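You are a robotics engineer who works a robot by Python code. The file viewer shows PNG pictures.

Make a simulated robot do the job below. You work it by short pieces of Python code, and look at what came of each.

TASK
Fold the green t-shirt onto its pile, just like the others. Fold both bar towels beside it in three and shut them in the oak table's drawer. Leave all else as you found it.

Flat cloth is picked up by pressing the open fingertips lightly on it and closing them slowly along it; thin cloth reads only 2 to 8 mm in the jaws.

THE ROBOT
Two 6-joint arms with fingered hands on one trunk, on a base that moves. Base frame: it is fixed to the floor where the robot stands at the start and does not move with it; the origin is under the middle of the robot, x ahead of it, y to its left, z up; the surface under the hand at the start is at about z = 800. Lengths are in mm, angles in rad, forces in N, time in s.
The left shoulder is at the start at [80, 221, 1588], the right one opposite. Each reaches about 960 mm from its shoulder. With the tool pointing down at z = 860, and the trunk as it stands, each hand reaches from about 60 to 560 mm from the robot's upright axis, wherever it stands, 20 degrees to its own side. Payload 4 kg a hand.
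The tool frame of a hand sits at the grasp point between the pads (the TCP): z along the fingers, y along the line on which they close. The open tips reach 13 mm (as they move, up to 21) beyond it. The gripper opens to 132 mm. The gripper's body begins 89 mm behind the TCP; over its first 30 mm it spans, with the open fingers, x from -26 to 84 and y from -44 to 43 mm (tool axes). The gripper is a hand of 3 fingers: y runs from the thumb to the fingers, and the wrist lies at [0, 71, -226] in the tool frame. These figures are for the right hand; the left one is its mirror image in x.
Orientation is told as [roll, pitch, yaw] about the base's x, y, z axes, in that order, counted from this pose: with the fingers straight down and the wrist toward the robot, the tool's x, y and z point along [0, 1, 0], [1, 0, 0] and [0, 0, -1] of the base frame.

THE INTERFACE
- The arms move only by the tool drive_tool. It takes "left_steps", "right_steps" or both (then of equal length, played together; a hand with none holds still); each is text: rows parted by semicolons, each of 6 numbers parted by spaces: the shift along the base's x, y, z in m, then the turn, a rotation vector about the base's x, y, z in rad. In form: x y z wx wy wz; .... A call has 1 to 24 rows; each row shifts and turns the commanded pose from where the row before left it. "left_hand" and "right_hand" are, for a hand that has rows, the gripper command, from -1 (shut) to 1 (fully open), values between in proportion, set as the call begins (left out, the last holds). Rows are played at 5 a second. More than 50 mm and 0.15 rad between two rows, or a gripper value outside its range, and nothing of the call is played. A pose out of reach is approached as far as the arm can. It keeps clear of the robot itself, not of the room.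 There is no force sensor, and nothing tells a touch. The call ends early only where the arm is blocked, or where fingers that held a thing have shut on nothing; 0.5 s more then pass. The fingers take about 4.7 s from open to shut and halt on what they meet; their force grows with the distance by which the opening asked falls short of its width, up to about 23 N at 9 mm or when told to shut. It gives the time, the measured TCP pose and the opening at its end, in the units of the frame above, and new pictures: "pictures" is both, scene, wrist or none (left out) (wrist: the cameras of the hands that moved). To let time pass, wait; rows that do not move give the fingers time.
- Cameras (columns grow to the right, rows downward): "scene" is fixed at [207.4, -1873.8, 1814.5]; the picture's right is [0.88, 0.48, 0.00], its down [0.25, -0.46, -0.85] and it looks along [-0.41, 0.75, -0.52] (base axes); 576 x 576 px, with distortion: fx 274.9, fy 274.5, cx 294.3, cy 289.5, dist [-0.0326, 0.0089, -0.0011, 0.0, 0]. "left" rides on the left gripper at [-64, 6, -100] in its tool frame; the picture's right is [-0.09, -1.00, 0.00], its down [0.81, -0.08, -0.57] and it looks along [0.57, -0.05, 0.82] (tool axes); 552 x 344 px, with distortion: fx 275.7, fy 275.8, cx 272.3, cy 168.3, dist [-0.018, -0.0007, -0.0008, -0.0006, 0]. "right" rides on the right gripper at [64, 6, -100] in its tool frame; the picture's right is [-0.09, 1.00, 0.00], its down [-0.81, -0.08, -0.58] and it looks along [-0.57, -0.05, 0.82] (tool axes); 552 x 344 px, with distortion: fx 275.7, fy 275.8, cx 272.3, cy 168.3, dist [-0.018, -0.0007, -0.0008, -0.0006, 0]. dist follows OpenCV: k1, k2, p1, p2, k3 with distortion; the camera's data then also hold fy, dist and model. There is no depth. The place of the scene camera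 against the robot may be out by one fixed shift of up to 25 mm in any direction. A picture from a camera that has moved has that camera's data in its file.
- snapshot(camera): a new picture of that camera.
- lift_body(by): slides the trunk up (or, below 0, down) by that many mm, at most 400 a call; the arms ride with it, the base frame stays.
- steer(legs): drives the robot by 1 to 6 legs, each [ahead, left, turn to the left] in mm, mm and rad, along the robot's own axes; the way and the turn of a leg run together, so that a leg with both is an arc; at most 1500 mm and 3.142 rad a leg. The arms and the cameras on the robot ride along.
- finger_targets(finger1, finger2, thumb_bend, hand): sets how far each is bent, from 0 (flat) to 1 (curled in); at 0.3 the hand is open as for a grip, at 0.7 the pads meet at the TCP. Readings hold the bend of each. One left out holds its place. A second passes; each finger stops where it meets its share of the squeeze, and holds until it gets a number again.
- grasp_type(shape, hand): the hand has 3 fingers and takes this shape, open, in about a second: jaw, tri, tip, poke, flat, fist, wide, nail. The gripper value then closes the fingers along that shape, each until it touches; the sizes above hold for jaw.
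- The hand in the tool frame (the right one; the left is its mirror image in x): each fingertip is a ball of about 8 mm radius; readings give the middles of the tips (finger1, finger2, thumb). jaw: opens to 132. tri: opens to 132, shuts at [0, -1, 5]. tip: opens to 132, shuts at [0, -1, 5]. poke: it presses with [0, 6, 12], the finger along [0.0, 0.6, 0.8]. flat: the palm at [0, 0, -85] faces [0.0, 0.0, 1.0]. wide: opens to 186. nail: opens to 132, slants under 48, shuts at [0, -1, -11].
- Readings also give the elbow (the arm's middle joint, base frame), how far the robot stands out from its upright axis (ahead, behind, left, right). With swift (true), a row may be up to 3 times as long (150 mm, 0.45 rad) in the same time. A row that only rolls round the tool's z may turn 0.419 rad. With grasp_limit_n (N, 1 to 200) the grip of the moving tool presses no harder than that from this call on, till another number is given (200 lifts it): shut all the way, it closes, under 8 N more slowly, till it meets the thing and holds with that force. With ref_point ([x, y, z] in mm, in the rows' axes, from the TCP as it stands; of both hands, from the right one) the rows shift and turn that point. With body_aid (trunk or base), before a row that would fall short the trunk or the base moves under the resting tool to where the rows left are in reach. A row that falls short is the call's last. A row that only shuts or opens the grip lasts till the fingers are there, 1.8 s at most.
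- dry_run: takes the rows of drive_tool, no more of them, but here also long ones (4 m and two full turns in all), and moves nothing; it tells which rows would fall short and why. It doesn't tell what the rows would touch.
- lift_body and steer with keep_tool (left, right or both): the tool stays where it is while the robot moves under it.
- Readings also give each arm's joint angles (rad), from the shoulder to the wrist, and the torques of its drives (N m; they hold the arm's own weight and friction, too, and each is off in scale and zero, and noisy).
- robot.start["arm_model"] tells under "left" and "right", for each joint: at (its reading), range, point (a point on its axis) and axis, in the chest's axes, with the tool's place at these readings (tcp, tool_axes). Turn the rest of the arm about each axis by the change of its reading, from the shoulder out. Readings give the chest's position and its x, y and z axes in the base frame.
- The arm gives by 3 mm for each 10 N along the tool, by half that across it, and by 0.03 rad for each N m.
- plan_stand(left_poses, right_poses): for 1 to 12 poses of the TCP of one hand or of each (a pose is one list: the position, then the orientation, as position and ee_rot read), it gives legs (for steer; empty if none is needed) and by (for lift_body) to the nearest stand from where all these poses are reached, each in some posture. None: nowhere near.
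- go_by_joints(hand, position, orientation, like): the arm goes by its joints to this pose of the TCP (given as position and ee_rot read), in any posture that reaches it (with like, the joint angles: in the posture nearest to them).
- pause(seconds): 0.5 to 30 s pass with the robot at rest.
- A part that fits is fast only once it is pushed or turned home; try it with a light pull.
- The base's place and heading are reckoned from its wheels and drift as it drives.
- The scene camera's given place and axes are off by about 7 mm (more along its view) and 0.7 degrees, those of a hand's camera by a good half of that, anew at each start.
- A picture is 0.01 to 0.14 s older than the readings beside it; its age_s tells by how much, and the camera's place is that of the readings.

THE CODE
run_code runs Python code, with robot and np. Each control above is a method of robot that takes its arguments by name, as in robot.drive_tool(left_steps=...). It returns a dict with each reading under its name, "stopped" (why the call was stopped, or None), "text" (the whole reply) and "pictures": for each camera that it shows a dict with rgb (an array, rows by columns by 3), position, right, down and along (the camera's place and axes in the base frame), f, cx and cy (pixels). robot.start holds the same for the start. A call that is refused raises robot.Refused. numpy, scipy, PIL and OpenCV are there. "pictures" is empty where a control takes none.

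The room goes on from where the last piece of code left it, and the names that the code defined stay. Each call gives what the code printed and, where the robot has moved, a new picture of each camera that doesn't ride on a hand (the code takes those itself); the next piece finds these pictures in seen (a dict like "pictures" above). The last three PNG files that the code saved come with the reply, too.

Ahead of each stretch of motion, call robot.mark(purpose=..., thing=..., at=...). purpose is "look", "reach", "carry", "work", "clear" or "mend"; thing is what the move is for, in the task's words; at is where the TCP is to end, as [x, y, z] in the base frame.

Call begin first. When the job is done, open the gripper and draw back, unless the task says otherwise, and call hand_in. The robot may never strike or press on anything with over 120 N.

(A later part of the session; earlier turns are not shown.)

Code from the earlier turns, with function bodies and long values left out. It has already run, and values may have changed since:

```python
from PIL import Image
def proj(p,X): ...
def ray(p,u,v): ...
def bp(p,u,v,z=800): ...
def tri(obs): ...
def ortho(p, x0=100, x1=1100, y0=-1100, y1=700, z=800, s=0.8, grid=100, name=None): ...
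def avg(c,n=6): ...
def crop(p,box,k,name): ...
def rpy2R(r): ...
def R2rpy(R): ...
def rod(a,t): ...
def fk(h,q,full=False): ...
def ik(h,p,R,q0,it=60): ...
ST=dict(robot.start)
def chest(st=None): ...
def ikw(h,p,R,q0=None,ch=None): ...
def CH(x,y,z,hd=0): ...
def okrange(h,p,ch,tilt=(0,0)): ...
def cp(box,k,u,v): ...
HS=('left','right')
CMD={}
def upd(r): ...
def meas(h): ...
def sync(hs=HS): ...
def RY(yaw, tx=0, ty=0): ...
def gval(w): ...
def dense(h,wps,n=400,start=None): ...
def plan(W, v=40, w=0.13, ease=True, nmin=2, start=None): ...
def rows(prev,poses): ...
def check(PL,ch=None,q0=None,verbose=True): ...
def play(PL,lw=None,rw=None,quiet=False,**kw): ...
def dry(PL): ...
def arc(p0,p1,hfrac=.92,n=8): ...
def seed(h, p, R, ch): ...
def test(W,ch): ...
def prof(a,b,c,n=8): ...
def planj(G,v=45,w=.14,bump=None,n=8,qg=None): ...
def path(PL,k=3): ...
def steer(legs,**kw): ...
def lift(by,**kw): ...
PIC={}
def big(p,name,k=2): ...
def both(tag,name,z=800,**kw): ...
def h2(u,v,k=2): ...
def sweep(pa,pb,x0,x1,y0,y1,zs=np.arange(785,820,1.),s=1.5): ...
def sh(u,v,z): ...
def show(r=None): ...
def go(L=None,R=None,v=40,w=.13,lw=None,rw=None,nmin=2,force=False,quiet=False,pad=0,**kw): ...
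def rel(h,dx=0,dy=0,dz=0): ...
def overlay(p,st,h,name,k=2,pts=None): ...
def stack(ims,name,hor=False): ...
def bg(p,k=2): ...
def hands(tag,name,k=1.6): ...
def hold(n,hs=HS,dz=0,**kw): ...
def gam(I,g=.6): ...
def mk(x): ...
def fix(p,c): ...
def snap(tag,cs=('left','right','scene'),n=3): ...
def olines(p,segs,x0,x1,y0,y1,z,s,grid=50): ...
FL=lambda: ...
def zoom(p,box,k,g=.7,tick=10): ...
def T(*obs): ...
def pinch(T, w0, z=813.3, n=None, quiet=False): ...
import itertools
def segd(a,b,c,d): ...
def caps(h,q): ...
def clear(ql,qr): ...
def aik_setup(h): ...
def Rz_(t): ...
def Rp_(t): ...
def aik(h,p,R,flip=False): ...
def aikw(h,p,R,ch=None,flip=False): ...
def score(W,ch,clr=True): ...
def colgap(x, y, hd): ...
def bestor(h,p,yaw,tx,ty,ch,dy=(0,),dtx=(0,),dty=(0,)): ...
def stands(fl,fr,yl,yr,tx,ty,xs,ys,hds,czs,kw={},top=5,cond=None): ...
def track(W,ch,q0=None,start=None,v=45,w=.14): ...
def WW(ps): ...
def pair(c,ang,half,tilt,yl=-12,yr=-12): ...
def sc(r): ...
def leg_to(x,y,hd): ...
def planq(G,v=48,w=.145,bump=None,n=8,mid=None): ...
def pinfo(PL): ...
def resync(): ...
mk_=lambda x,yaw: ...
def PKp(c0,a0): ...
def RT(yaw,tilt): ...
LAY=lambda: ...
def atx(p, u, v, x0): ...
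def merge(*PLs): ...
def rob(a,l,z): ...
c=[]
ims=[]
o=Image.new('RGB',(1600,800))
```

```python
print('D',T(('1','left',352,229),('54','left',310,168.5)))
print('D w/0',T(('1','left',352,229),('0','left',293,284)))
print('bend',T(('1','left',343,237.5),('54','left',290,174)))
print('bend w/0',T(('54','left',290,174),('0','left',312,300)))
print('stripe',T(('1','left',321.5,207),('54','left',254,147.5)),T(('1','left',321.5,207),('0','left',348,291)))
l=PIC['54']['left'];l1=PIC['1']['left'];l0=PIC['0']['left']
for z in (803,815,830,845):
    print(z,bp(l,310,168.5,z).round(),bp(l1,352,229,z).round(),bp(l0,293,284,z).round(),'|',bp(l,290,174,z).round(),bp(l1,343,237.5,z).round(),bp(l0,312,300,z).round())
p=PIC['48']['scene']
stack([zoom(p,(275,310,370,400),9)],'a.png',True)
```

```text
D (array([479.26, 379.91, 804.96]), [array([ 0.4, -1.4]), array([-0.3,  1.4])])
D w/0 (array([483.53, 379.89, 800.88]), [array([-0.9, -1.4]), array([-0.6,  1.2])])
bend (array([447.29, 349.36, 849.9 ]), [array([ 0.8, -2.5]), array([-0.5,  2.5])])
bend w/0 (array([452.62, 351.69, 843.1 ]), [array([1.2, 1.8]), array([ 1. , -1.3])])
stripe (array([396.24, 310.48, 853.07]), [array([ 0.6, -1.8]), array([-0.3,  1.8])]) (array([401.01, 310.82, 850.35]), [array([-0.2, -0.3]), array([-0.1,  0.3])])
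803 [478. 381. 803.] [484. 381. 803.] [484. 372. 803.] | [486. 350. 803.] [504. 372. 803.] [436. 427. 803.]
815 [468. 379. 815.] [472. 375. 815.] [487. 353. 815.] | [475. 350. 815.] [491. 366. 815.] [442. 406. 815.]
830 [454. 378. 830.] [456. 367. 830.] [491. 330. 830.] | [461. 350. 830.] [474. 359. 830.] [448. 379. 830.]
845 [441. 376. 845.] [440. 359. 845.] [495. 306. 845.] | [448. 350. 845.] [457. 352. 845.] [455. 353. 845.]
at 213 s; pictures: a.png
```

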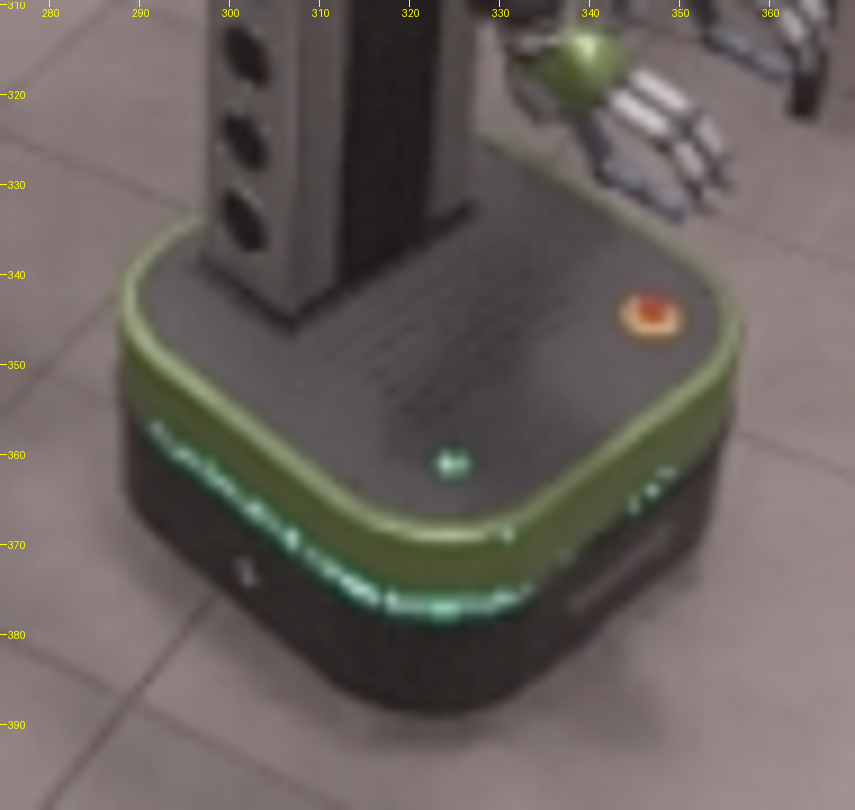

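```python
LEGS=[(255,450),(-225,541),(184,-978)]
def baseok(x,y,hd,mg=85):
    for lx,ly in LEGS:
        a,b=Rz_(-np.radians(hd))[:2,:2]@[lx-x,ly-y]
        d=np.hypot(max(abs(a)-170,0),max(abs(b)-130,0))-120
        if d<mg: return False
    return True
print(baseok(-168,200,-3),baseok(-168,190,-3))
o=stands((470,358,824),(272,228,821),-170,114,0,0,range(-150,121,30),range(40,200,30),(0,10,20,30,40),(1420,1480,1540,1583),kw=dict(dy=(-10,0,10)),top=12,cond=baseok)
```

```text
True True
433
    (0.15, 23, -120, 160, 0, 1583, (-170, 0, 0), (124, 0, 0))
    (0.13, 20, 30, 130, 40, 1583, (-170, 0, 0), (124, 0, 0))
    (0.13, 20, -120, 190, 0, 1583, (-170, 0, 0), (114, 0, 0))
    (0.13, 19, 0, 130, 30, 1583, (-170, 0, 0), (124, 0, 0))
    (0.12, 18, -90, 160, 10, 1583, (-170, 0, 0), (114, 0, 0))
    (0.12, 18, -90, 160, 0, 1583, (-170, 0, 0), (124, 0, 0))
    (0.12, 18, -90, 100, 10, 1583, (-170, 0, 0), (124, 0, 0))
    (0.11, 24, -90, 190, 10, 1583, (-170, 0, 0), (114, 0, 0))
    (0.11, 17, 30, 100, 40, 1583, (-170, 0, 0), (124, 0, 0))
    (0.11, 17, -30, 190, 30, 1540, (-170, 0, 0), (124, 0, 0))
    (0.1, 18, -60, 160, 30, 1540, (-170, 0, 0), (124, 0, 0))
    (0.1, 15, -90, 190, 0, 1583, (-170, 0, 0), (114, 0, 0))
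at 213 s; pictures: none, as the robot has not moved
```

```python
def st2(GL,GR,xs,ys,hds,czs,top=10,cond=baseok,cs=150):
    # GL, GR: lists of poses that must be reached together
    out=[]
    for x,y,hd,cz in itertools.product(xs,ys,hds,czs):
        if colgap(x,y,np.radians(hd))<25 or (cond and not cond(x,y,hd)): continue
        ch=CH(x,y,cz,np.radians(hd));A=[aikw('left',*g,ch) for g in GL];B=[aikw('right',*g,ch) for g in GR]
        m=min(a[1] for a in A+B)
        if m<.03: continue
        c=min(clear(a[0],b[0]) for a,b in zip(A,B));out.append((round(float(min(m,c/cs)),2),round(float(m),2),round(c),x,y,hd,cz))
    out.sort(reverse=True);print(len(out));[print('   ',o) for o in out[:top]];return out
for (ltx,lty),(rtx,rty) in [((0,-20),(0,0)),((0,-20),(15,6)),((-10,-20),(15,6))]:
    print((ltx,lty),(rtx,rty))
    o=st2([((470,358,824),RY(-170,ltx,lty))],[((272,228,821),RY(114,rtx,rty))],range(-170,121,30),range(40,200,30),(0,10,20,30),(1420,1480,1540,1583),top=7)
```

```text
(0, -20) (0, 0)
171
    (0.23, 0.23, 40, -50, 100, 10, 1583)
    (0.22, 0.22, 34, -20, 100, 10, 1583)
    (0.21, 0.21, 36, 10, 100, 20, 1583)
    (0.21, 0.21, 33, 40, 70, 30, 1583)
    (0.2, 0.29, 31, 10, 70, 20, 1583)
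    (0.2, 0.2, 44, -20, 100, 20, 1583)
    (0.2, 0.2, 30, 40, 40, 30, 1583)
(0, -20) (15, 6)
213
    (0.34, 0.34, 51, 40, 70, 10, 1583)
    (0.32, 0.33, 48, 70, 100, 0, 1583)
    (0.32, 0.32, 56, 10, 70, 10, 1583)
    (0.32, 0.32, 51, 40, 100, 0, 1583)
    (0.31, 0.31, 67, 10, 70, 20, 1583)
    (0.31, 0.31, 46, 70, 70, 10, 1583)
    (0.3, 0.3, 55, 40, 40, 20, 1583)
(-10, -20) (15, 6)
139
    (0.27, 0.27, 59, 100, 40, 20, 1583)
    (0.25, 0.25, 81, 40, 40, 20, 1583)
    (0.25, 0.25, 69, 70, 40, 20, 1583)
    (0.25, 0.25, 49, 100, 70, 0, 1583)
    (0.24, 0.24, 55, 70, 70, 0, 1583)
    (0.23, 0.23, 58, 100, 70, 10, 1583)
    (0.22, 0.22, 60, 40, 70, 0, 1583)
at 213 s; pictures: none, as the robot has not moved
```

```python
steer([leg_to(50,90,0)])
snap('55')
RL=RY(-170,0,-20);RR=RY(114,15,6)
PL=planq({'left':((468,398,885),RL),'right':((258,222,875),RR)},w=.145);check(PL);pinfo(PL);path(PL);dry(PL)
hands('55','h.png',2)
```

```text
left [ 487.2  252.5 1020.3] err [0. 0. 0.] rot 0.000 w 37.2 tipz [1006.1 1007.6 1008.6] tq [0.67, 6.26, -0.4, 8.46, -0.63, -0.06, -0.01]
  right [ 487.9  -37.5 1021.1] err [0. 0. 0.] rot 0.000 w 38.2 tipz [1006.3 1009.  1009.2] tq [1.03, 8.82, -0.01, 6.5, -0.46, 0.04, 0.14]
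  t 215.8 stopped None base [51.2, 90.2, 0.007] chest [49.9, 87.3, 1582.7]
  left rows 39 worst 0.0mm 0.000rad @4 maxstep 0.13 margin 0.21 (5, 0) q [ 0.51 -0.14  0.    1.51  0.6  -0.91  2.66]
  right rows 39 worst 0.0mm 0.000rad @0 maxstep 0.03 margin 0.14 (5, 0) q [-1.46  0.1   0.    1.21 -0.56 -1.83 -0.43]
clear 20 lowest body {'left': 940, 'right': 933} tcp zmin {'left': 885, 'right': 875} xmax {'left': 596, 'right': 487}
left [(492, 253, 1018), (529, 257, 1007), (563, 273, 1003), (585, 302, 1000), (596, 340, 997), (591, 380, 989), (577, 416, 975), (550, 445, 955), (521, 454, 933), (493, 457, 911), (471, 445, 892), (465, 426, 886), (466, 406, 885)]
right [(487, -33, 1019), (481, 1, 1005), (471, 35, 991), (457, 66, 977), (441, 94, 964), (423, 120, 951), (403, 142, 939), (382, 162, 928), (360, 178, 917), (337, 193, 907), (314, 204, 897), (290, 213, 887), (267, 220, 878)]
every row is in reach
left fingertips at the last pose, as now bent (base frame): [[441.0, 403.0, 877.0], [445.0, 381.0, 885.0], [495.0, 401.0, 879.0]]
right fingertips at the last pose, as now bent (base frame): [[239.0, 241.0, 866.0], [260.0, 250.0, 873.0], [271.0, 196.0, 871.0]]
at 216 s; pictures: scene, h.png
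```

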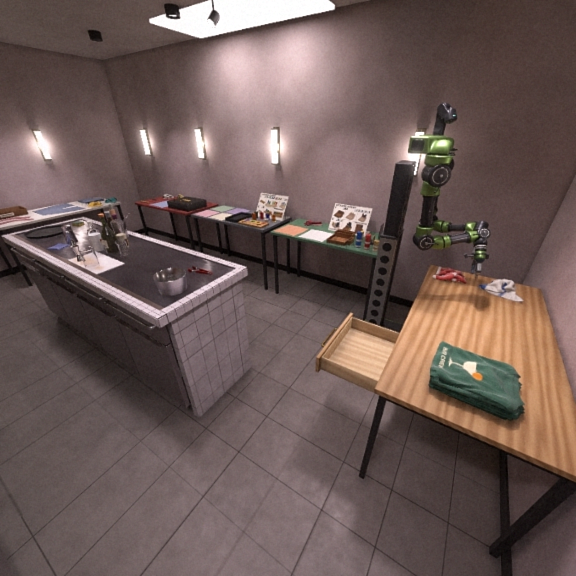

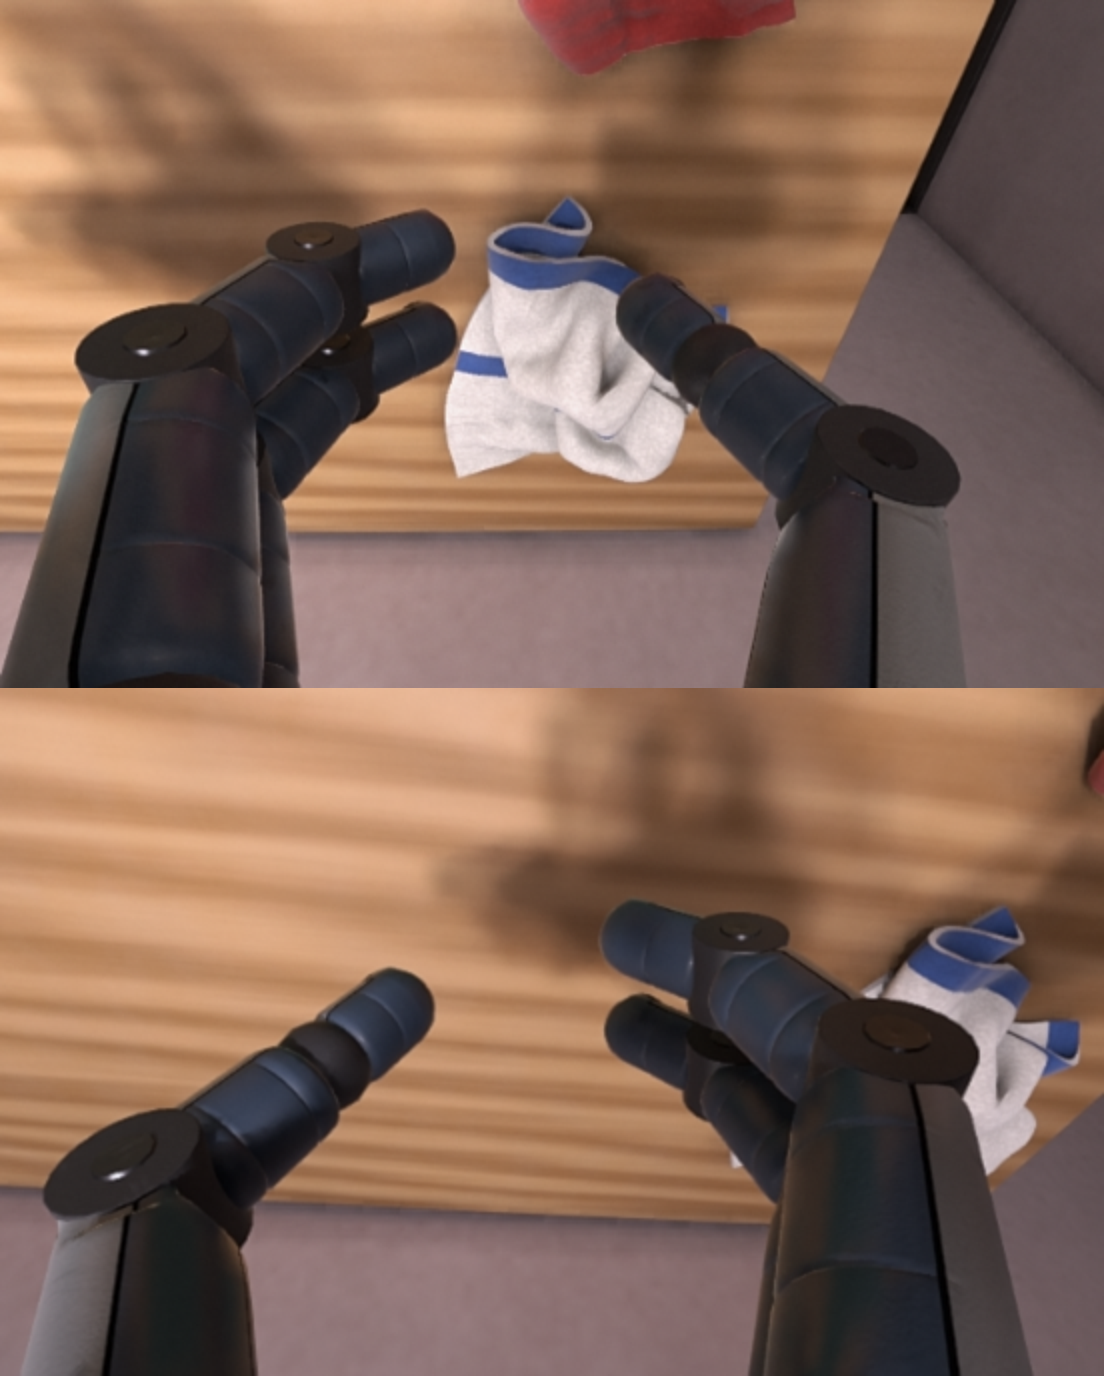

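```python
PL=planq({'left':((468,398,885),RL),'right':((258,222,875),RR)},w=.26,v=60);check(PL);pinfo(PL)
robot.mark(purpose='reach',thing='red bar towel',at=[272,228,821])
play(PL,lw=24,rw=30,swift=True)
snap('56');hands('56','h.png',2)
```

```text
left rows 23 worst 0.0mm 0.000rad @2 maxstep 0.23 margin 0.22 (5, 0) q [ 0.51 -0.14  0.    1.51  0.6  -0.91  2.66]
  right rows 23 worst 0.1mm 0.000rad @22 maxstep 0.05 margin 0.14 (5, 0) q [-1.46  0.1   0.    1.21 -0.56 -1.83 -0.43]
clear 20 lowest body {'left': 940, 'right': 933} tcp zmin {'left': 885, 'right': 875} xmax {'left': 596, 'right': 487}
  left [467.9 398.4 884.4] err [-0.1  0.4 -0.6] rot 0.005 w 24.0 tipz [869.6 877.5 871.7] tq [0.85, 4.66, -0.28, 9.2, 0.56, -0.06, 0.04]
  right [258.4 221.6 874.9] err [ 0.4 -0.4 -0.1] rot 0.004 w 30.4 tipz [858.9 864.6 862.8] tq [0.21, 9.62, -0.25, 6.41, -0.41, -0.42, 0.16]
  t 221.6 stopped None base [51.1, 90.3, 0.007] chest [50.2, 88.4, 1582.6]
at 222 s; pictures: scene, h.png
```

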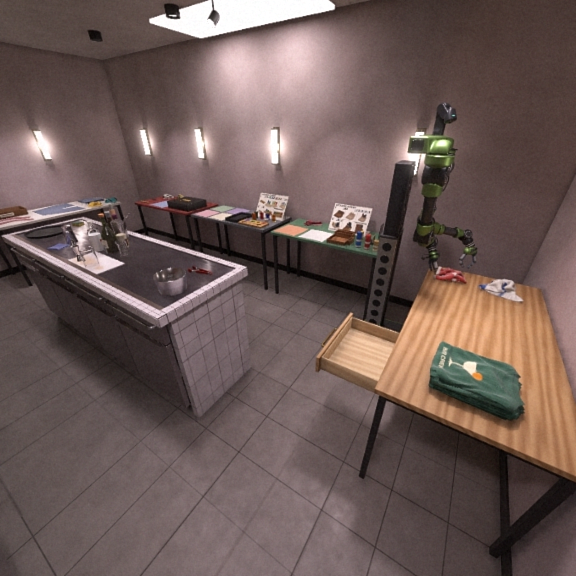

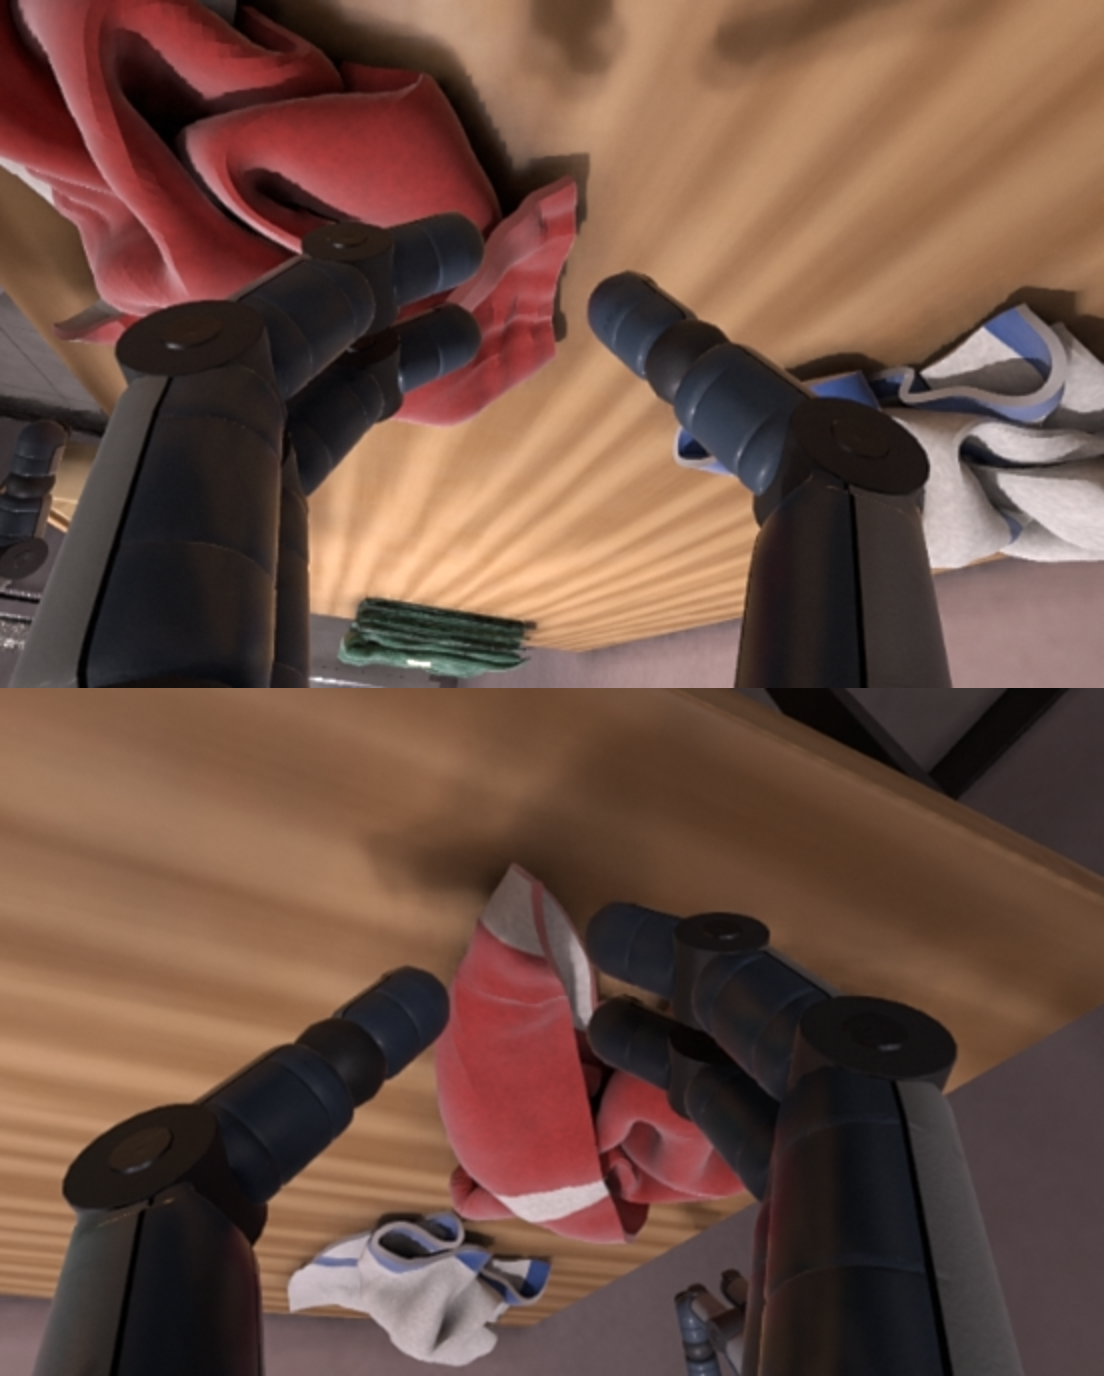

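```python
P=PIC['56']
stack([zoom(P['left'],(170,20,330,220),5),zoom(P['right'],(205,70,325,210),7)],'a.png',True)
stack([zoom(PIC['55']['left'],(250,0,410,50),8)],'b.png',True)
print('D',T(('56','left',287.5,89),('55','left',397,7)), T(('56','left',287.5,89),('54','left',310,168.5)))
print('A',T(('56','right',257,88),('54','left',150,27)),T(('56','right',267,96),('54','left',153,27)))
```

```text
D (array([478.47, 379.58, 810.29]), [array([-1.9, -0.9]), array([-0.3,  1.6])]) (array([478.48, 378.86, 806.28]), [array([-1.8, -3.9]), array([-0.9,  1.7])])
A (array([265.32, 223.  , 812.04]), [array([ 2.2, -2. ]), array([-0.7,  1.7])]) (array([264.27, 228.82, 818.76]), [array([ 2.2, -1.9]), array([-0.6,  1.7])])
at 222 s; pictures: a.png, b.png
```

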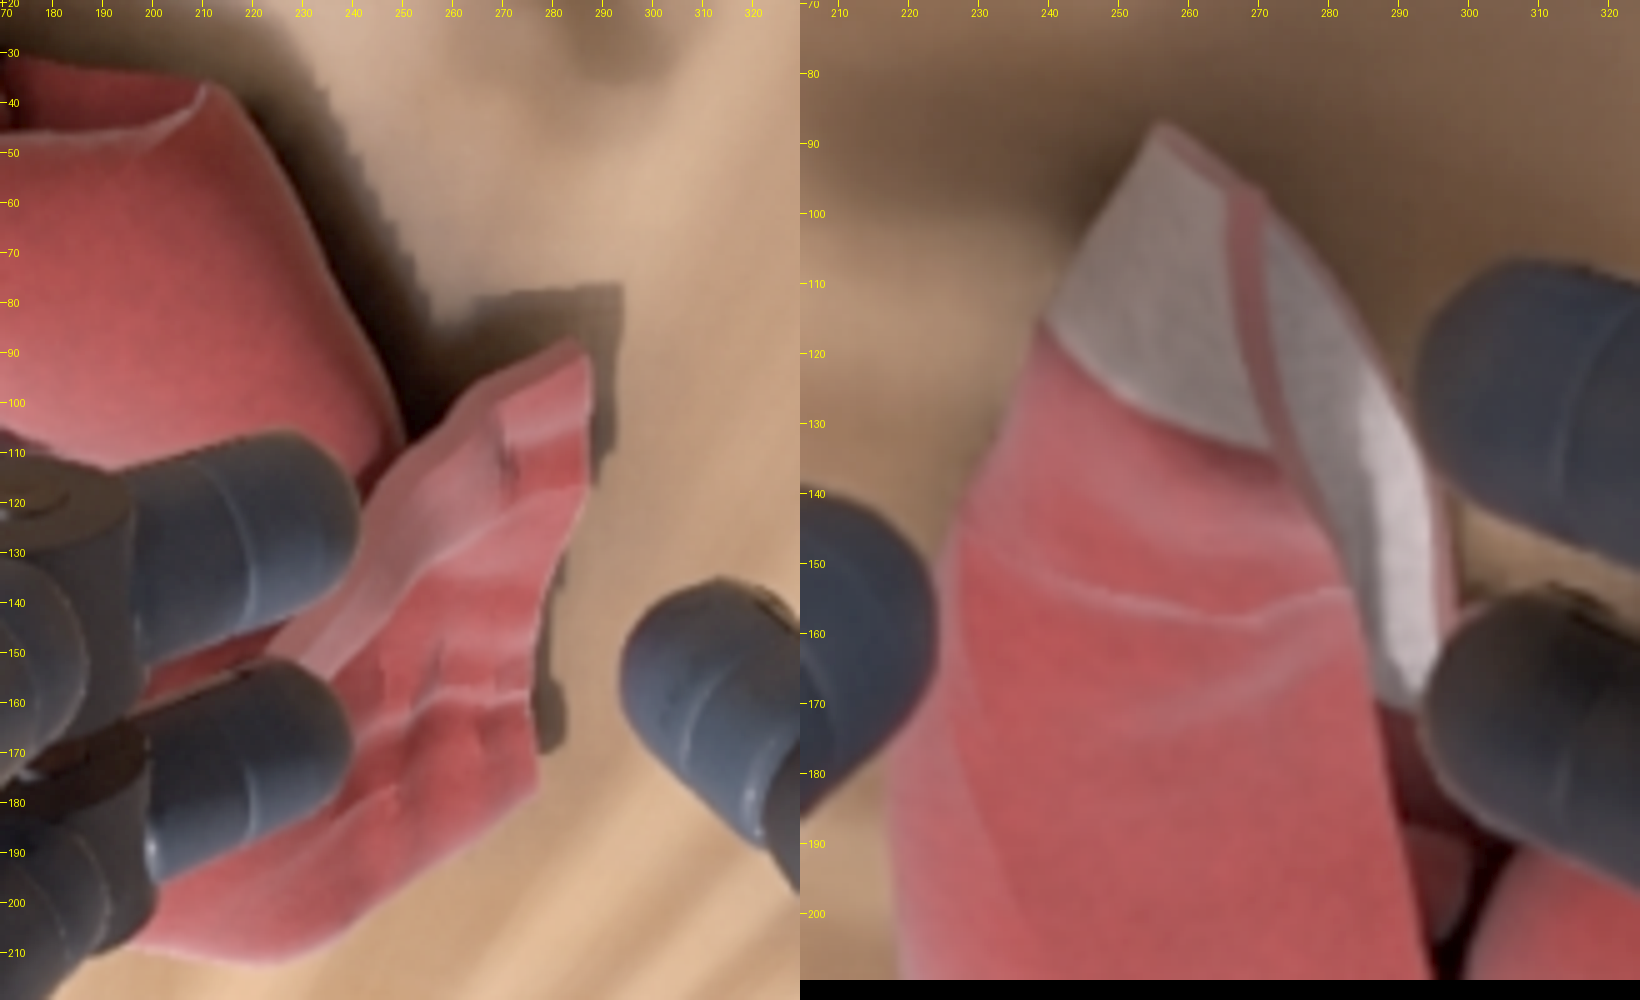

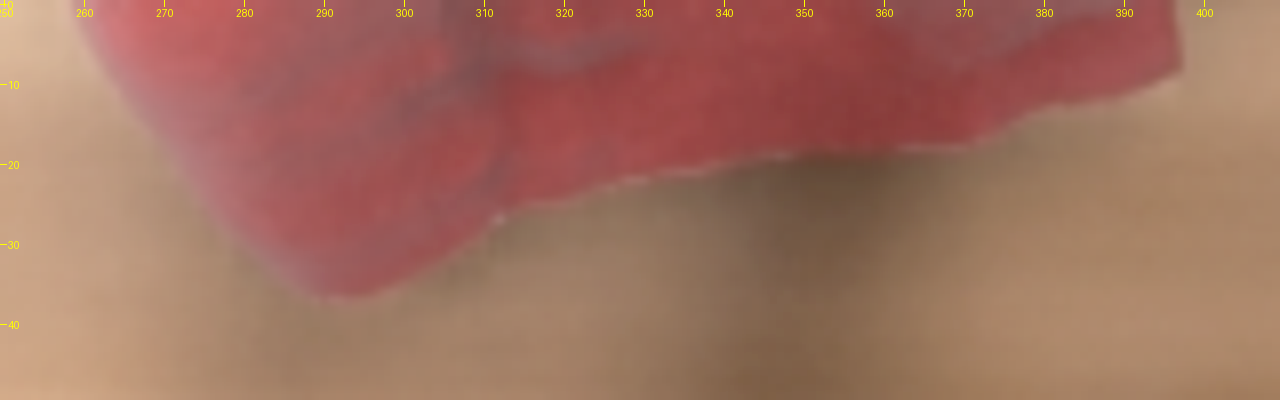

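```python
def curve3(p1,pts1,p2,pts2,z0=798,z1=880):
    from scipy.interpolate import interp1d
    q=np.array(pts2,float);s=np.r_[0,np.cumsum(np.linalg.norm(np.diff(q,axis=0),axis=1))];Q=interp1d(s,q,axis=0)(np.linspace(0,s[-1],400))
    out=[]
    for u,v in pts1:
        zs=np.arange(z0,z1,.5);X=np.array([bp(p1,u,v,z) for z in zs]);U=np.array([np.ravel(proj(p2,x))[:2] for x in X])
        d=np.linalg.norm(U[:,None]-Q[None],axis=2).min(1);i=d.argmin();out.append(X[i]);print('  ',(u,v),X[i].round(1),round(d[i],1))
    return np.array(out)
l56=P['left']
print('short edge');E=curve3(l56,[(285,90),(268,97),(259,106),(247,116),(235,138),(226,152)],PIC['54']['left'],[(311,168.5),(302,169.5),(297,172.5),(290,174.5),(283,174),(275,171),(268,164),(254,147.5)])
print('long edge');curve3(l56,[(287.5,92),(287,120),(277,140),(275,160),(277,178)],PIC['55']['left'],[(397,9),(390,12),(378,13),(370,18),(350,18.5),(330,22),(312,27)])
print('lobe');curve3(l56,[(211,37),(228,60),(245,92),(250,106)],PIC['54']['left'],[(325,137),(318,148),(309,157),(298,164),(291,164)])
print([bp(l56,u,v,z).round() for u,v,z in [(211,37,812),(228,60,806),(250,106,806),(200,100,825),(200,100,835)]])
r56=P['right']
print('A short edge');curve3(r56,[(268,98),(268,115),(273,135),(283,155),(289,185)],PIC['54']['left'],[(153,27),(157,36),(164,46),(176,56),(195,69),(215,93)])
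print('A long edge');curve3(r56,[(275,103),(287,122),(295,140)],PIC['54']['left'],[(155,30),(170,36),(182,42),(200,56),(213,74)])
print('A low',T(('56','right',239,115),('54','left',156,52)))
```

```text
short edge
   (285, 90) [479.9 371.6 802. ] 0.1
   (268, 97) [469. 372. 814.] 0.0
   (259, 106) [464.6 367.5 819.5] 0.1
   (247, 116) [458.3 364.5 828. ] 0.0
   (235, 138) [453.7 318.  809. ] 0.1
   (226, 152) [449.8 330.8 834.5] 0.1
long edge
   (287.5, 92) [480.8 376.  809. ] 0.1
   (287, 120) [487.1 354.4 812. ] 2.1
   (277, 140) [486.9 325.9 807.5] 0.1
   (275, 160) [492.4 298.1 806.5] 0.5
   (277, 178) [496.2 296.6 824. ] 9.5
lobe
   (211, 37) [428.1 397.6 806.5] 0.1
   (228, 60) [439.8 388.2 810. ] 0.1
   (245, 92) [453.7 370.3 813. ] 0.1
   (250, 106) [459.1 358.6 812. ] 0.1
[array([429., 401., 812.]), array([439., 385., 806.]), array([459., 353., 806.]), array([428., 365., 825.]), array([430., 375., 835.])]
A short edge
   (268, 98) [268.7 229.6 816.5] 0.0
   (268, 115) [280.3 233.4 817.5] 0.0
   (273, 135) [313.8 248.6 798. ] 1.1
   (283, 155) [325.5 261.  805.5] 0.1
   (289, 185) [339.5 270.6 823.5] 4.6
A long edge
   (275, 103) [265.1 232.5 824.5] 0.9
   (287, 122) [297.9 254.1 798. ] 2.8
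   (295, 140) [313.6 267.1 798. ] 0.1
A low (array([290.37, 218.33, 809.71]), [array([ 2.6, -2. ]), array([-1. ,  1.8])])
at 222 s; pictures: none, as the robot has not moved
```

```python
W={'left':[((467,394,852),RL),((466,374,837),RL),((466,354,833),RL)],'right':[((269,228,858),RR),((276,231,840),RR),((280,233,827),RR)]}
PL=plan(W,v=16);ok,_=check(PL);pinfo(PL)
if ok:
    play(PL)
    snap('57');hands('57','h.png',2)
```

```text
left rows 6 worst 0.0mm 0.000rad @1 maxstep 0.06 margin 0.33 (6, 5) q [ 0.38 -0.14  0.    1.35  0.63 -0.7   2.67]
  right rows 6 worst 0.0mm 0.000rad @4 maxstep 0.07 margin 0.19 (5, 0) q [-1.41  0.22  0.    0.9  -0.56 -1.64 -0.36]
clear 23 lowest body {'left': 888, 'right': 885} tcp zmin {'left': 833, 'right': 827} xmax {'left': 468, 'right': 280}
  left [465.7 353.9 833.1] err [-0.3 -0.1  0.1] rot 0.005 w 24.0 tipz [818.3 826.2 820.4] tq [0.47, 4.65, 0.04, 8.09, 0.51, 0.19, 0.2]
  right [280.6 232.7 826.8] err [ 0.6 -0.3 -0.2] rot 0.004 w 30.4 tipz [810.8 816.5 814.7] tq [0.57, 11.23, -0.22, 5.68, -0.37, -0.41, 0.17]
  t 223.4 stopped None base [51.1, 90.3, 0.007] chest [50.2, 88.5, 1582.6]
at 223 s; pictures: scene, h.png
```

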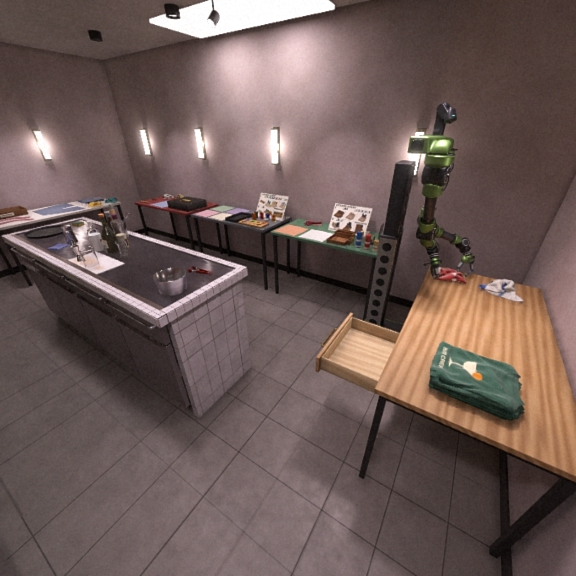

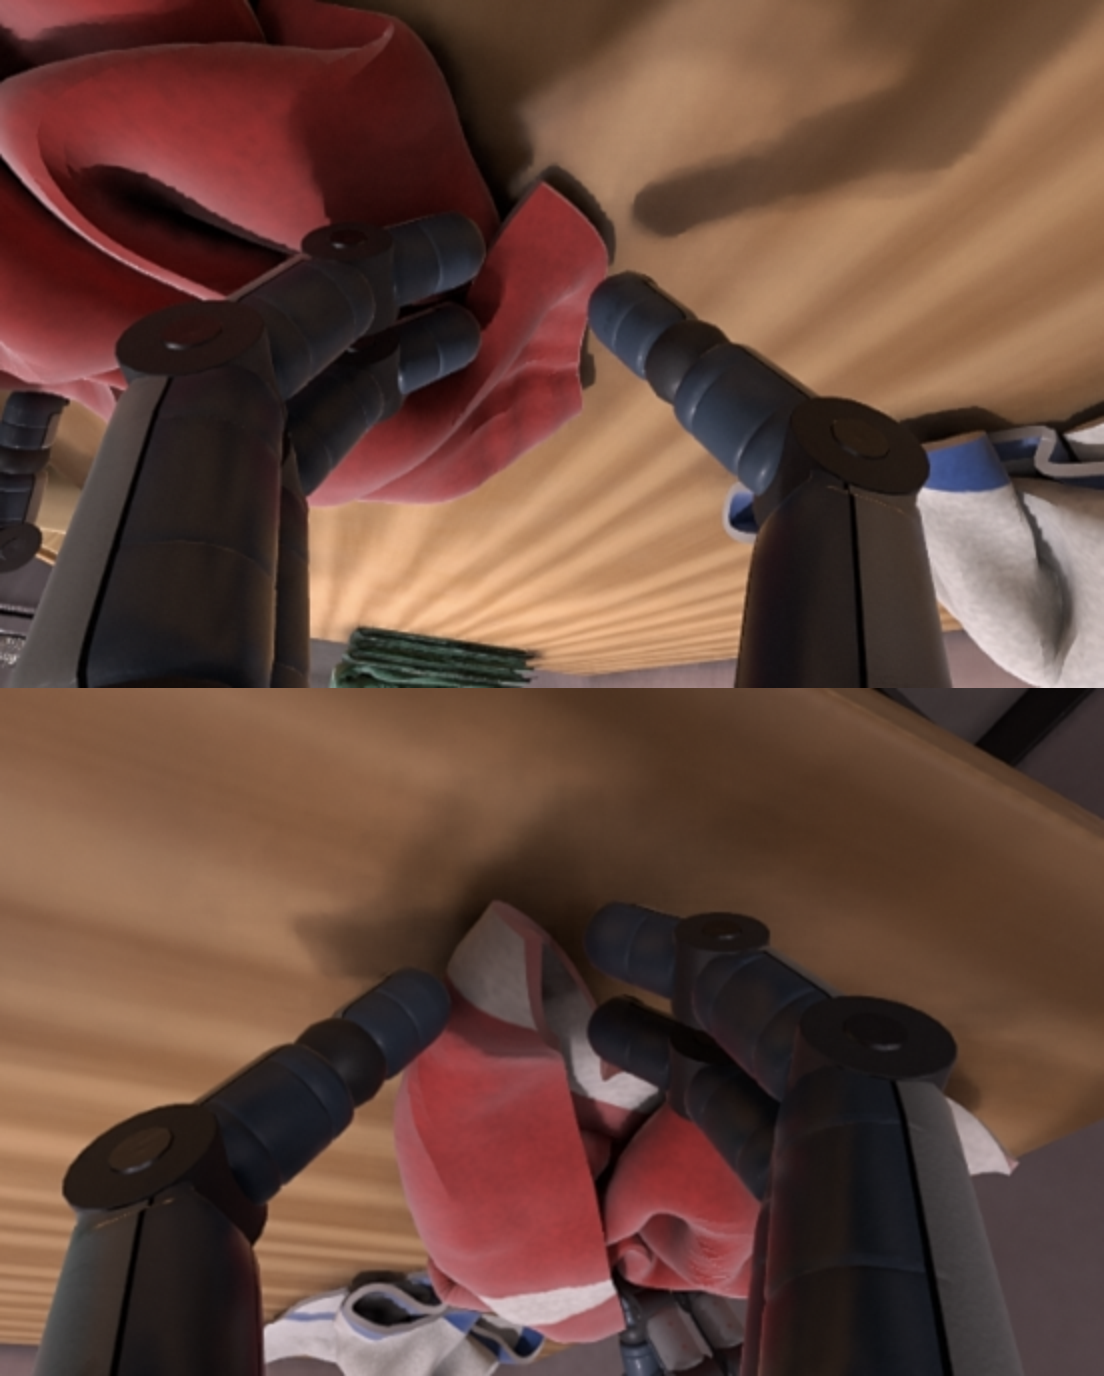

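```python
P=PIC['57']
stack([zoom(P['left'],(170,60,330,260),5),zoom(P['right'],(190,90,340,230),7)],'a.png',True)
l=P['left']
for z in (803,808,814): print(z,[bp(l,u,v,z).round().tolist() for u,v in [(272,91),(302,120),(290,170),(290,205),(250,112)]])
print('lobe tip',T(('57','left',196,10),('56','left',211,37)))
print('long-edge mark',T(('57','left',291,204),('56','left',277,178)))
print('A',T(('57','right',249,107),('56','right',257,88)),T(('57','right',268,122),('56','right',268,98)),T(('57','right',272,168),('56','right',273,135)))
for h in HS:
    p,R=meas(h);print(h,[(p+R@np.array(t)).round(1).tolist() for t in ST[h+'_fingertips']])
```

```text
803 [[464.0, 366.0, 803.0], [483.0, 353.0, 803.0], [490.0, 309.0, 803.0], [504.0, 265.0, 803.0], [456.0, 350.0, 803.0]]
808 [[463.0, 370.0, 808.0], [481.0, 358.0, 808.0], [488.0, 316.0, 808.0], [501.0, 274.0, 808.0], [456.0, 354.0, 808.0]]
814 [[463.0, 374.0, 814.0], [479.0, 363.0, 814.0], [486.0, 324.0, 814.0], [498.0, 284.0, 814.0], [456.0, 360.0, 814.0]]
lobe tip (array([421.78, 376.38, 773.52]), [array([ 0.9, -0.5]), array([-0.5,  0.3])])
long-edge mark (array([502.55, 269.33, 805.07]), [array([-0.8,  0.4]), array([ 0.6, -0.3])])
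A (array([271.38, 224.13, 805.87]), [array([-1.8, -0.9]), array([1.3, 0.6])]) (array([264.76, 229.91, 821.4 ]), [array([-4. , -0.1]), array([2.8, 0. ])]) (array([294.01, 242.32, 819.32]), [array([-1.8, -0.1]), array([1.3, 0. ])])
left [[444.1, 360.7, 826.3], [448.1, 338.3, 834.2], [486.8, 356.4, 828.4]]
right [[262.1, 249.1, 818.8], [283.1, 258.3, 824.5], [291.1, 211.3, 822.7]]
at 223 s; pictures: a.png
```

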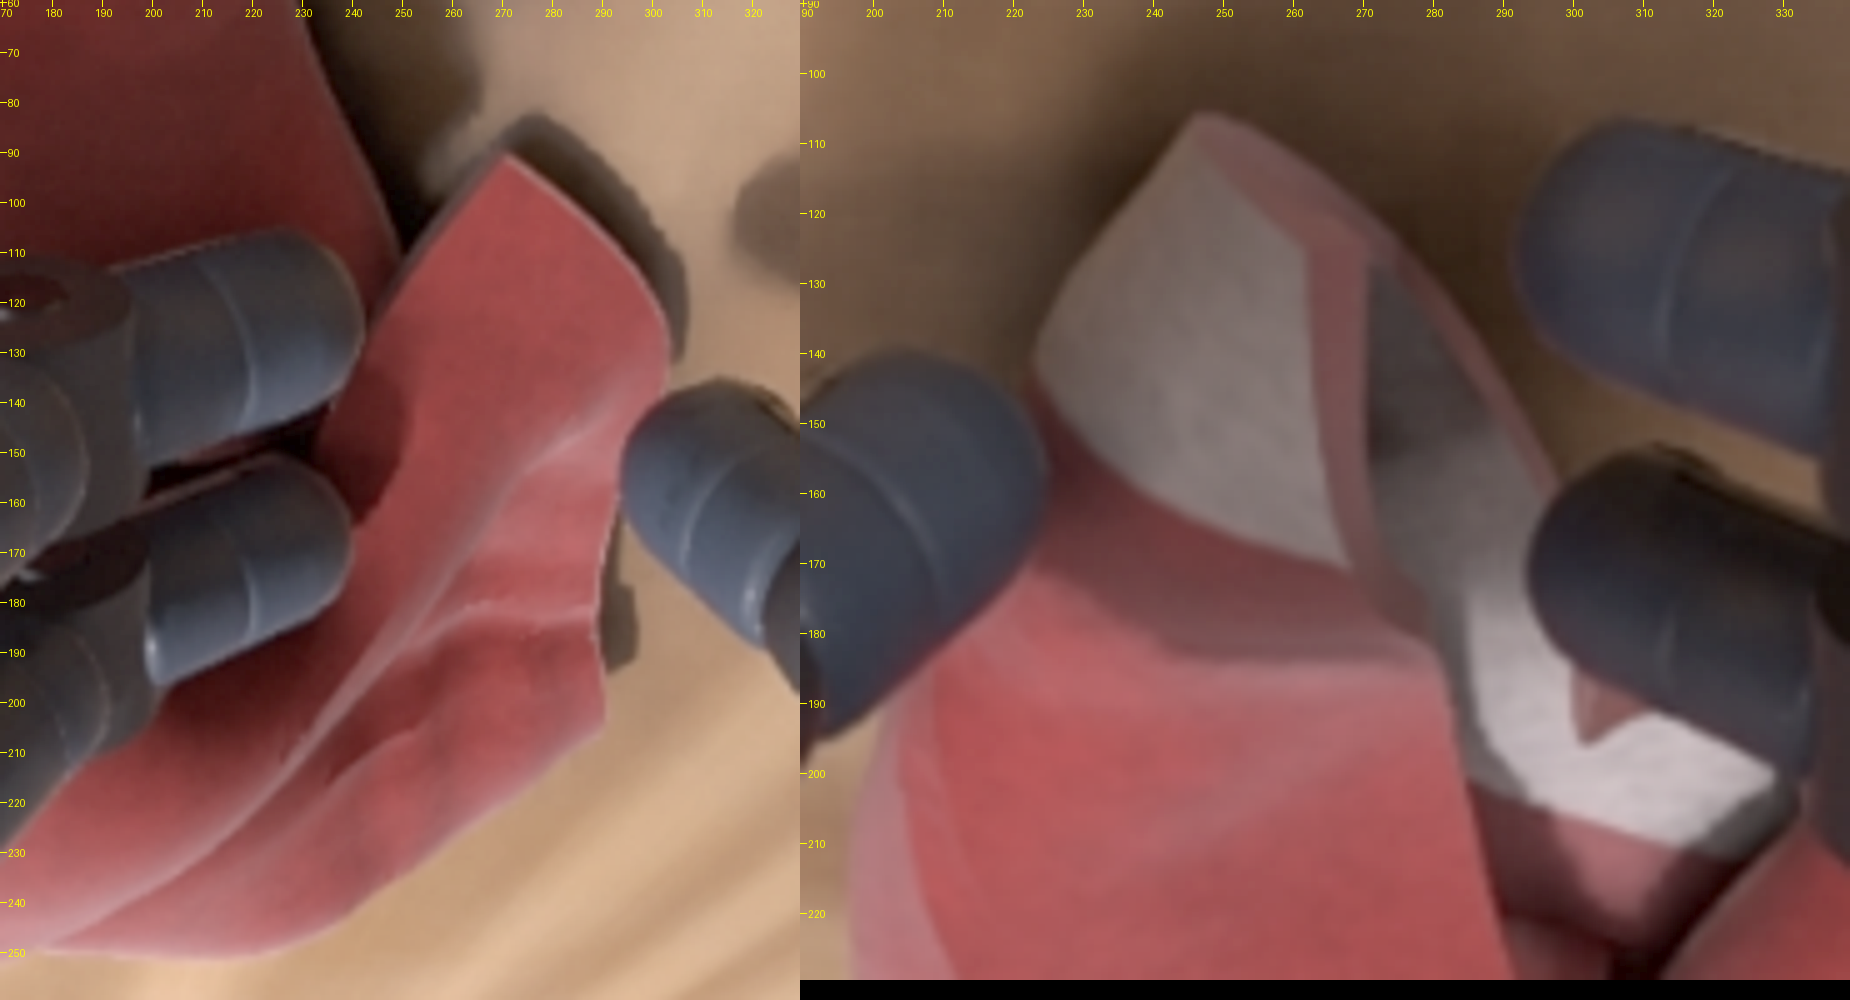

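```python
robot.mark(purpose='mend',thing='red bar towel',at=[455,372,845])
RL2=RY(160,0,-14)
PLl=plan({'left':[((465,370,841),RY(185,0,-19)),((458,380,850),RL2)]},v=12,w=.12)
PL=merge(PLl,{'right':[CMD['right']]*7});ok,_=check(PL);pinfo(PL);dry(PL)
play(PL,rw=0)
snap('58');hands('58','h.png',2)
```

```text
left rows 8 worst 0.0mm 0.000rad @0 maxstep 0.13 margin 0.36 (6, 0) q [ 0.5  -0.13  0.    1.38  0.86 -1.01  1.98]
  right rows 8 worst 0.0mm 0.000rad @0 maxstep 0.00 margin 0.37 (5, 0) q [-1.41  0.22  0.    0.91 -0.56 -1.64 -0.36]
clear 34 lowest body {'left': 889, 'right': 885} tcp zmin {'left': 835, 'right': 827} xmax {'left': 466, 'right': 280}
every row is in reach
left fingertips at the last pose, as now bent (base frame): [[444.0, 396.0, 841.0], [435.0, 374.0, 846.0], [478.0, 372.0, 848.0]]
right fingertips at the last pose, as now bent (base frame): [[262.0, 249.0, 818.0], [283.0, 258.0, 825.0], [291.0, 211.0, 823.0]]
  left [457.9 380.  850.1] err [-0.1  0.   0.1] rot 0.003 w 24.0 tipz [833.6 838.8 840.4] tq [1.13, 4.5, -0.05, 8.87, 0.53, -0.32, 0.02]
  right [280.4 232.5 826.8] err [ 0.4 -0.5 -0.2] rot 0.004 w 0.0 tipz [809.6 816.5 814.4] tq [0.63, 11.73, -0.4, 5.26, -0.48, -0.39, 0.22]
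  t 225.6 stopped None base [51.1, 90.3, 0.007] chest [50.1, 88.5, 1582.7]
at 227 s; pictures: scene, h.png
```

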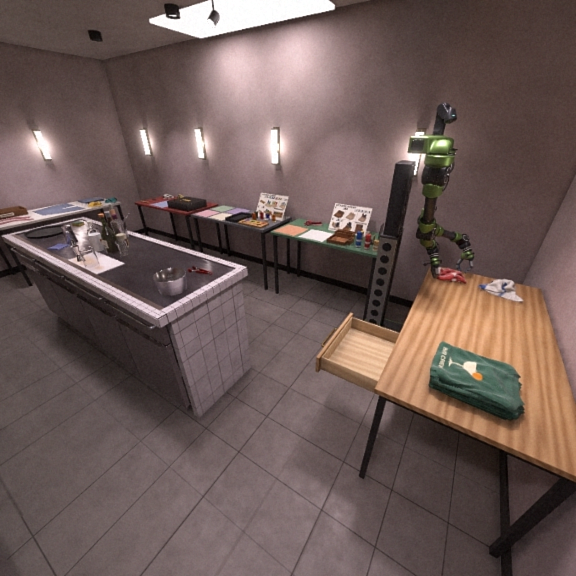

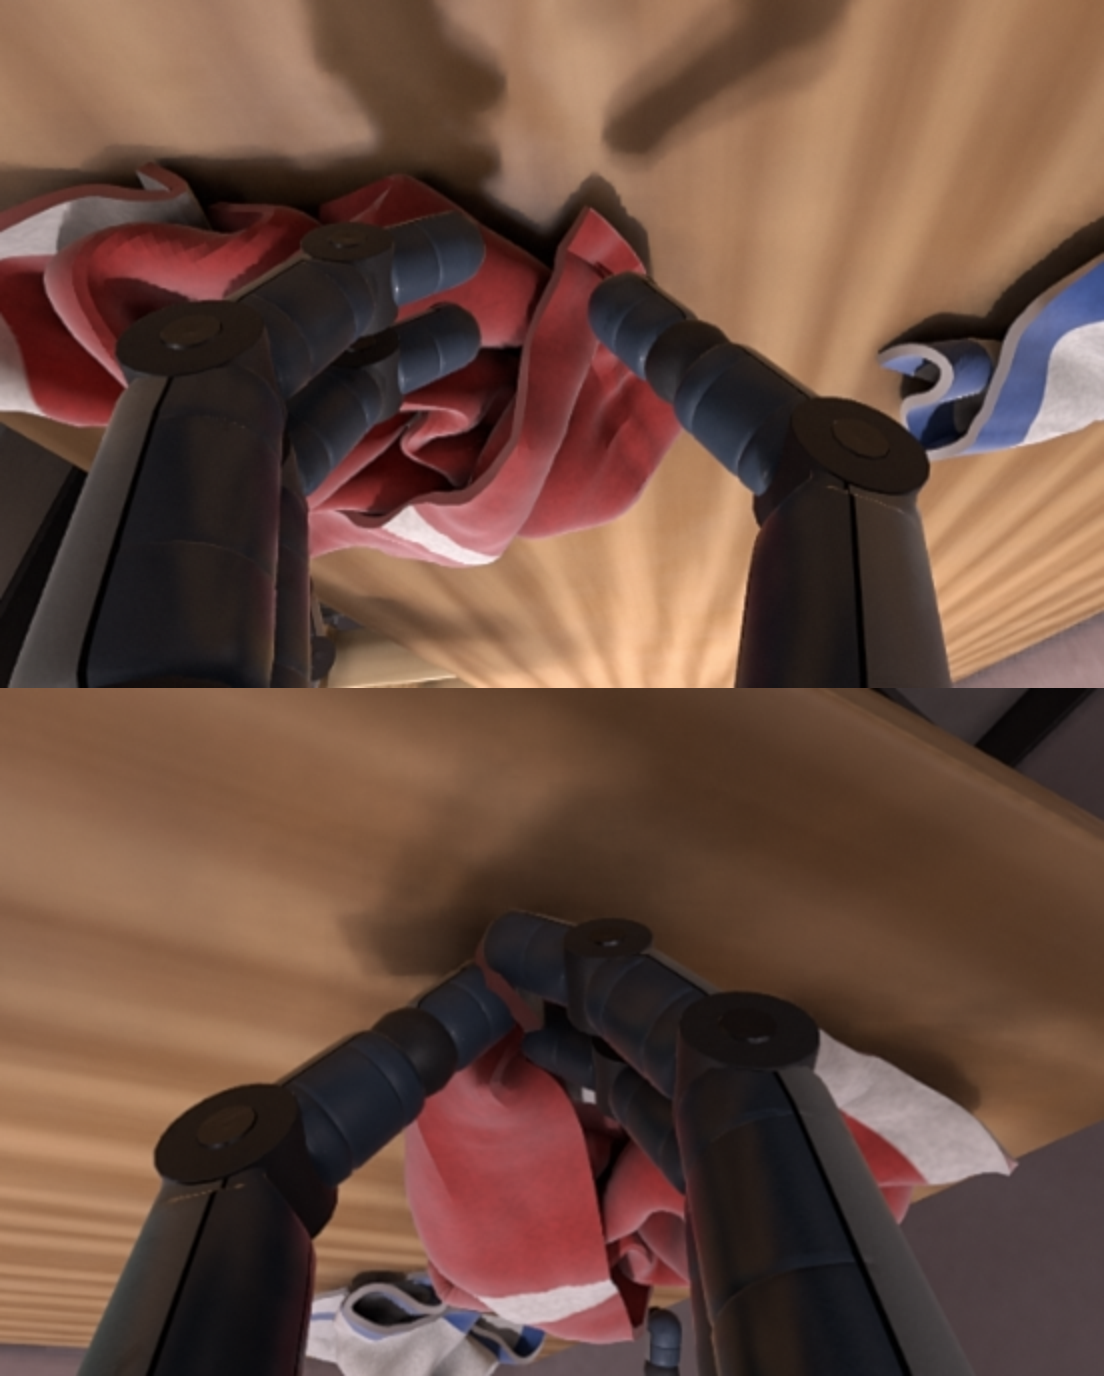

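```python
P=PIC['58'];l=P['left']
stack([zoom(l,(180,70,360,290),4.5)],'a.png',True)
print([np.ravel(proj(l,np.array(x,float))).round().tolist() for x in [(479,379.5,809),(469,372,814),(464.6,367.5,819.5),(458,364.5,828),(450,351,846),(398,310,850)]])
e58=[(293,105),(283,122),(275,140),(266,160),(261,185),(259,215),(250,234),(235,246),(206,251)]
print('vs 54');E=curve3(l,e58,PIC['54']['left'],[(311,168.5),(302,169.5),(297,172.5),(290,174.5),(283,174),(275,171),(268,164),(254,147.5)])
print('vs 56');E=curve3(l,e58[:6],PIC['56']['left'],[(285,90),(268,97),(259,106),(247,116),(235,138),(226,152),(200,160)])
print('lobe tip',T(('58','left',201,89),('57','left',196,10)),T(('58','left',201,89),('56','left',211,37)))
```

```text
[[300.0, 94.0], [285.0, 116.0], [280.0, 131.0], [270.0, 148.0], [264.0, 194.0], [204.0, 249.0]]
vs 54
   (293, 105) [474.2 373.2 808. ] 0.0
   (283, 122) [467.2 369.9 816. ] 0.0
   (275, 140) [461.2 365.8 824. ] 0.1
   (266, 160) [454.9 362.3 833.5] 0.1
   (261, 185) [437.9 308.9 806. ] 0.1
   (259, 215) [441.4 330.2 845. ] 1.1
   (250, 234) [435.7 329.8 856. ] 3.6
   (235, 246) [427.6 331.4 862.5] 2.1
   (206, 251) [403.2 316.9 855. ] 0.1
vs 56
   (293, 105) [474.4 377.9 814.5] 0.1
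   (283, 122) [467.2 369.5 815.5] 0.1
   (275, 140) [461.2 365.8 824. ] 0.0
   (266, 160) [456.7 370.1 841. ] 0.1
   (261, 185) [453.4 368.9 854.5] 0.1
   (259, 215) [427.1 277.6 811. ] 0.8
lobe tip (array([426.97, 389.16, 796.51]), [array([0.4, 0.9]), array([ 0.2, -1.5])]) (array([425.02, 386.93, 790.48]), [array([ 0. , -0.8]), array([-0.4,  0.7])])
at 227 s; pictures: a.png
```

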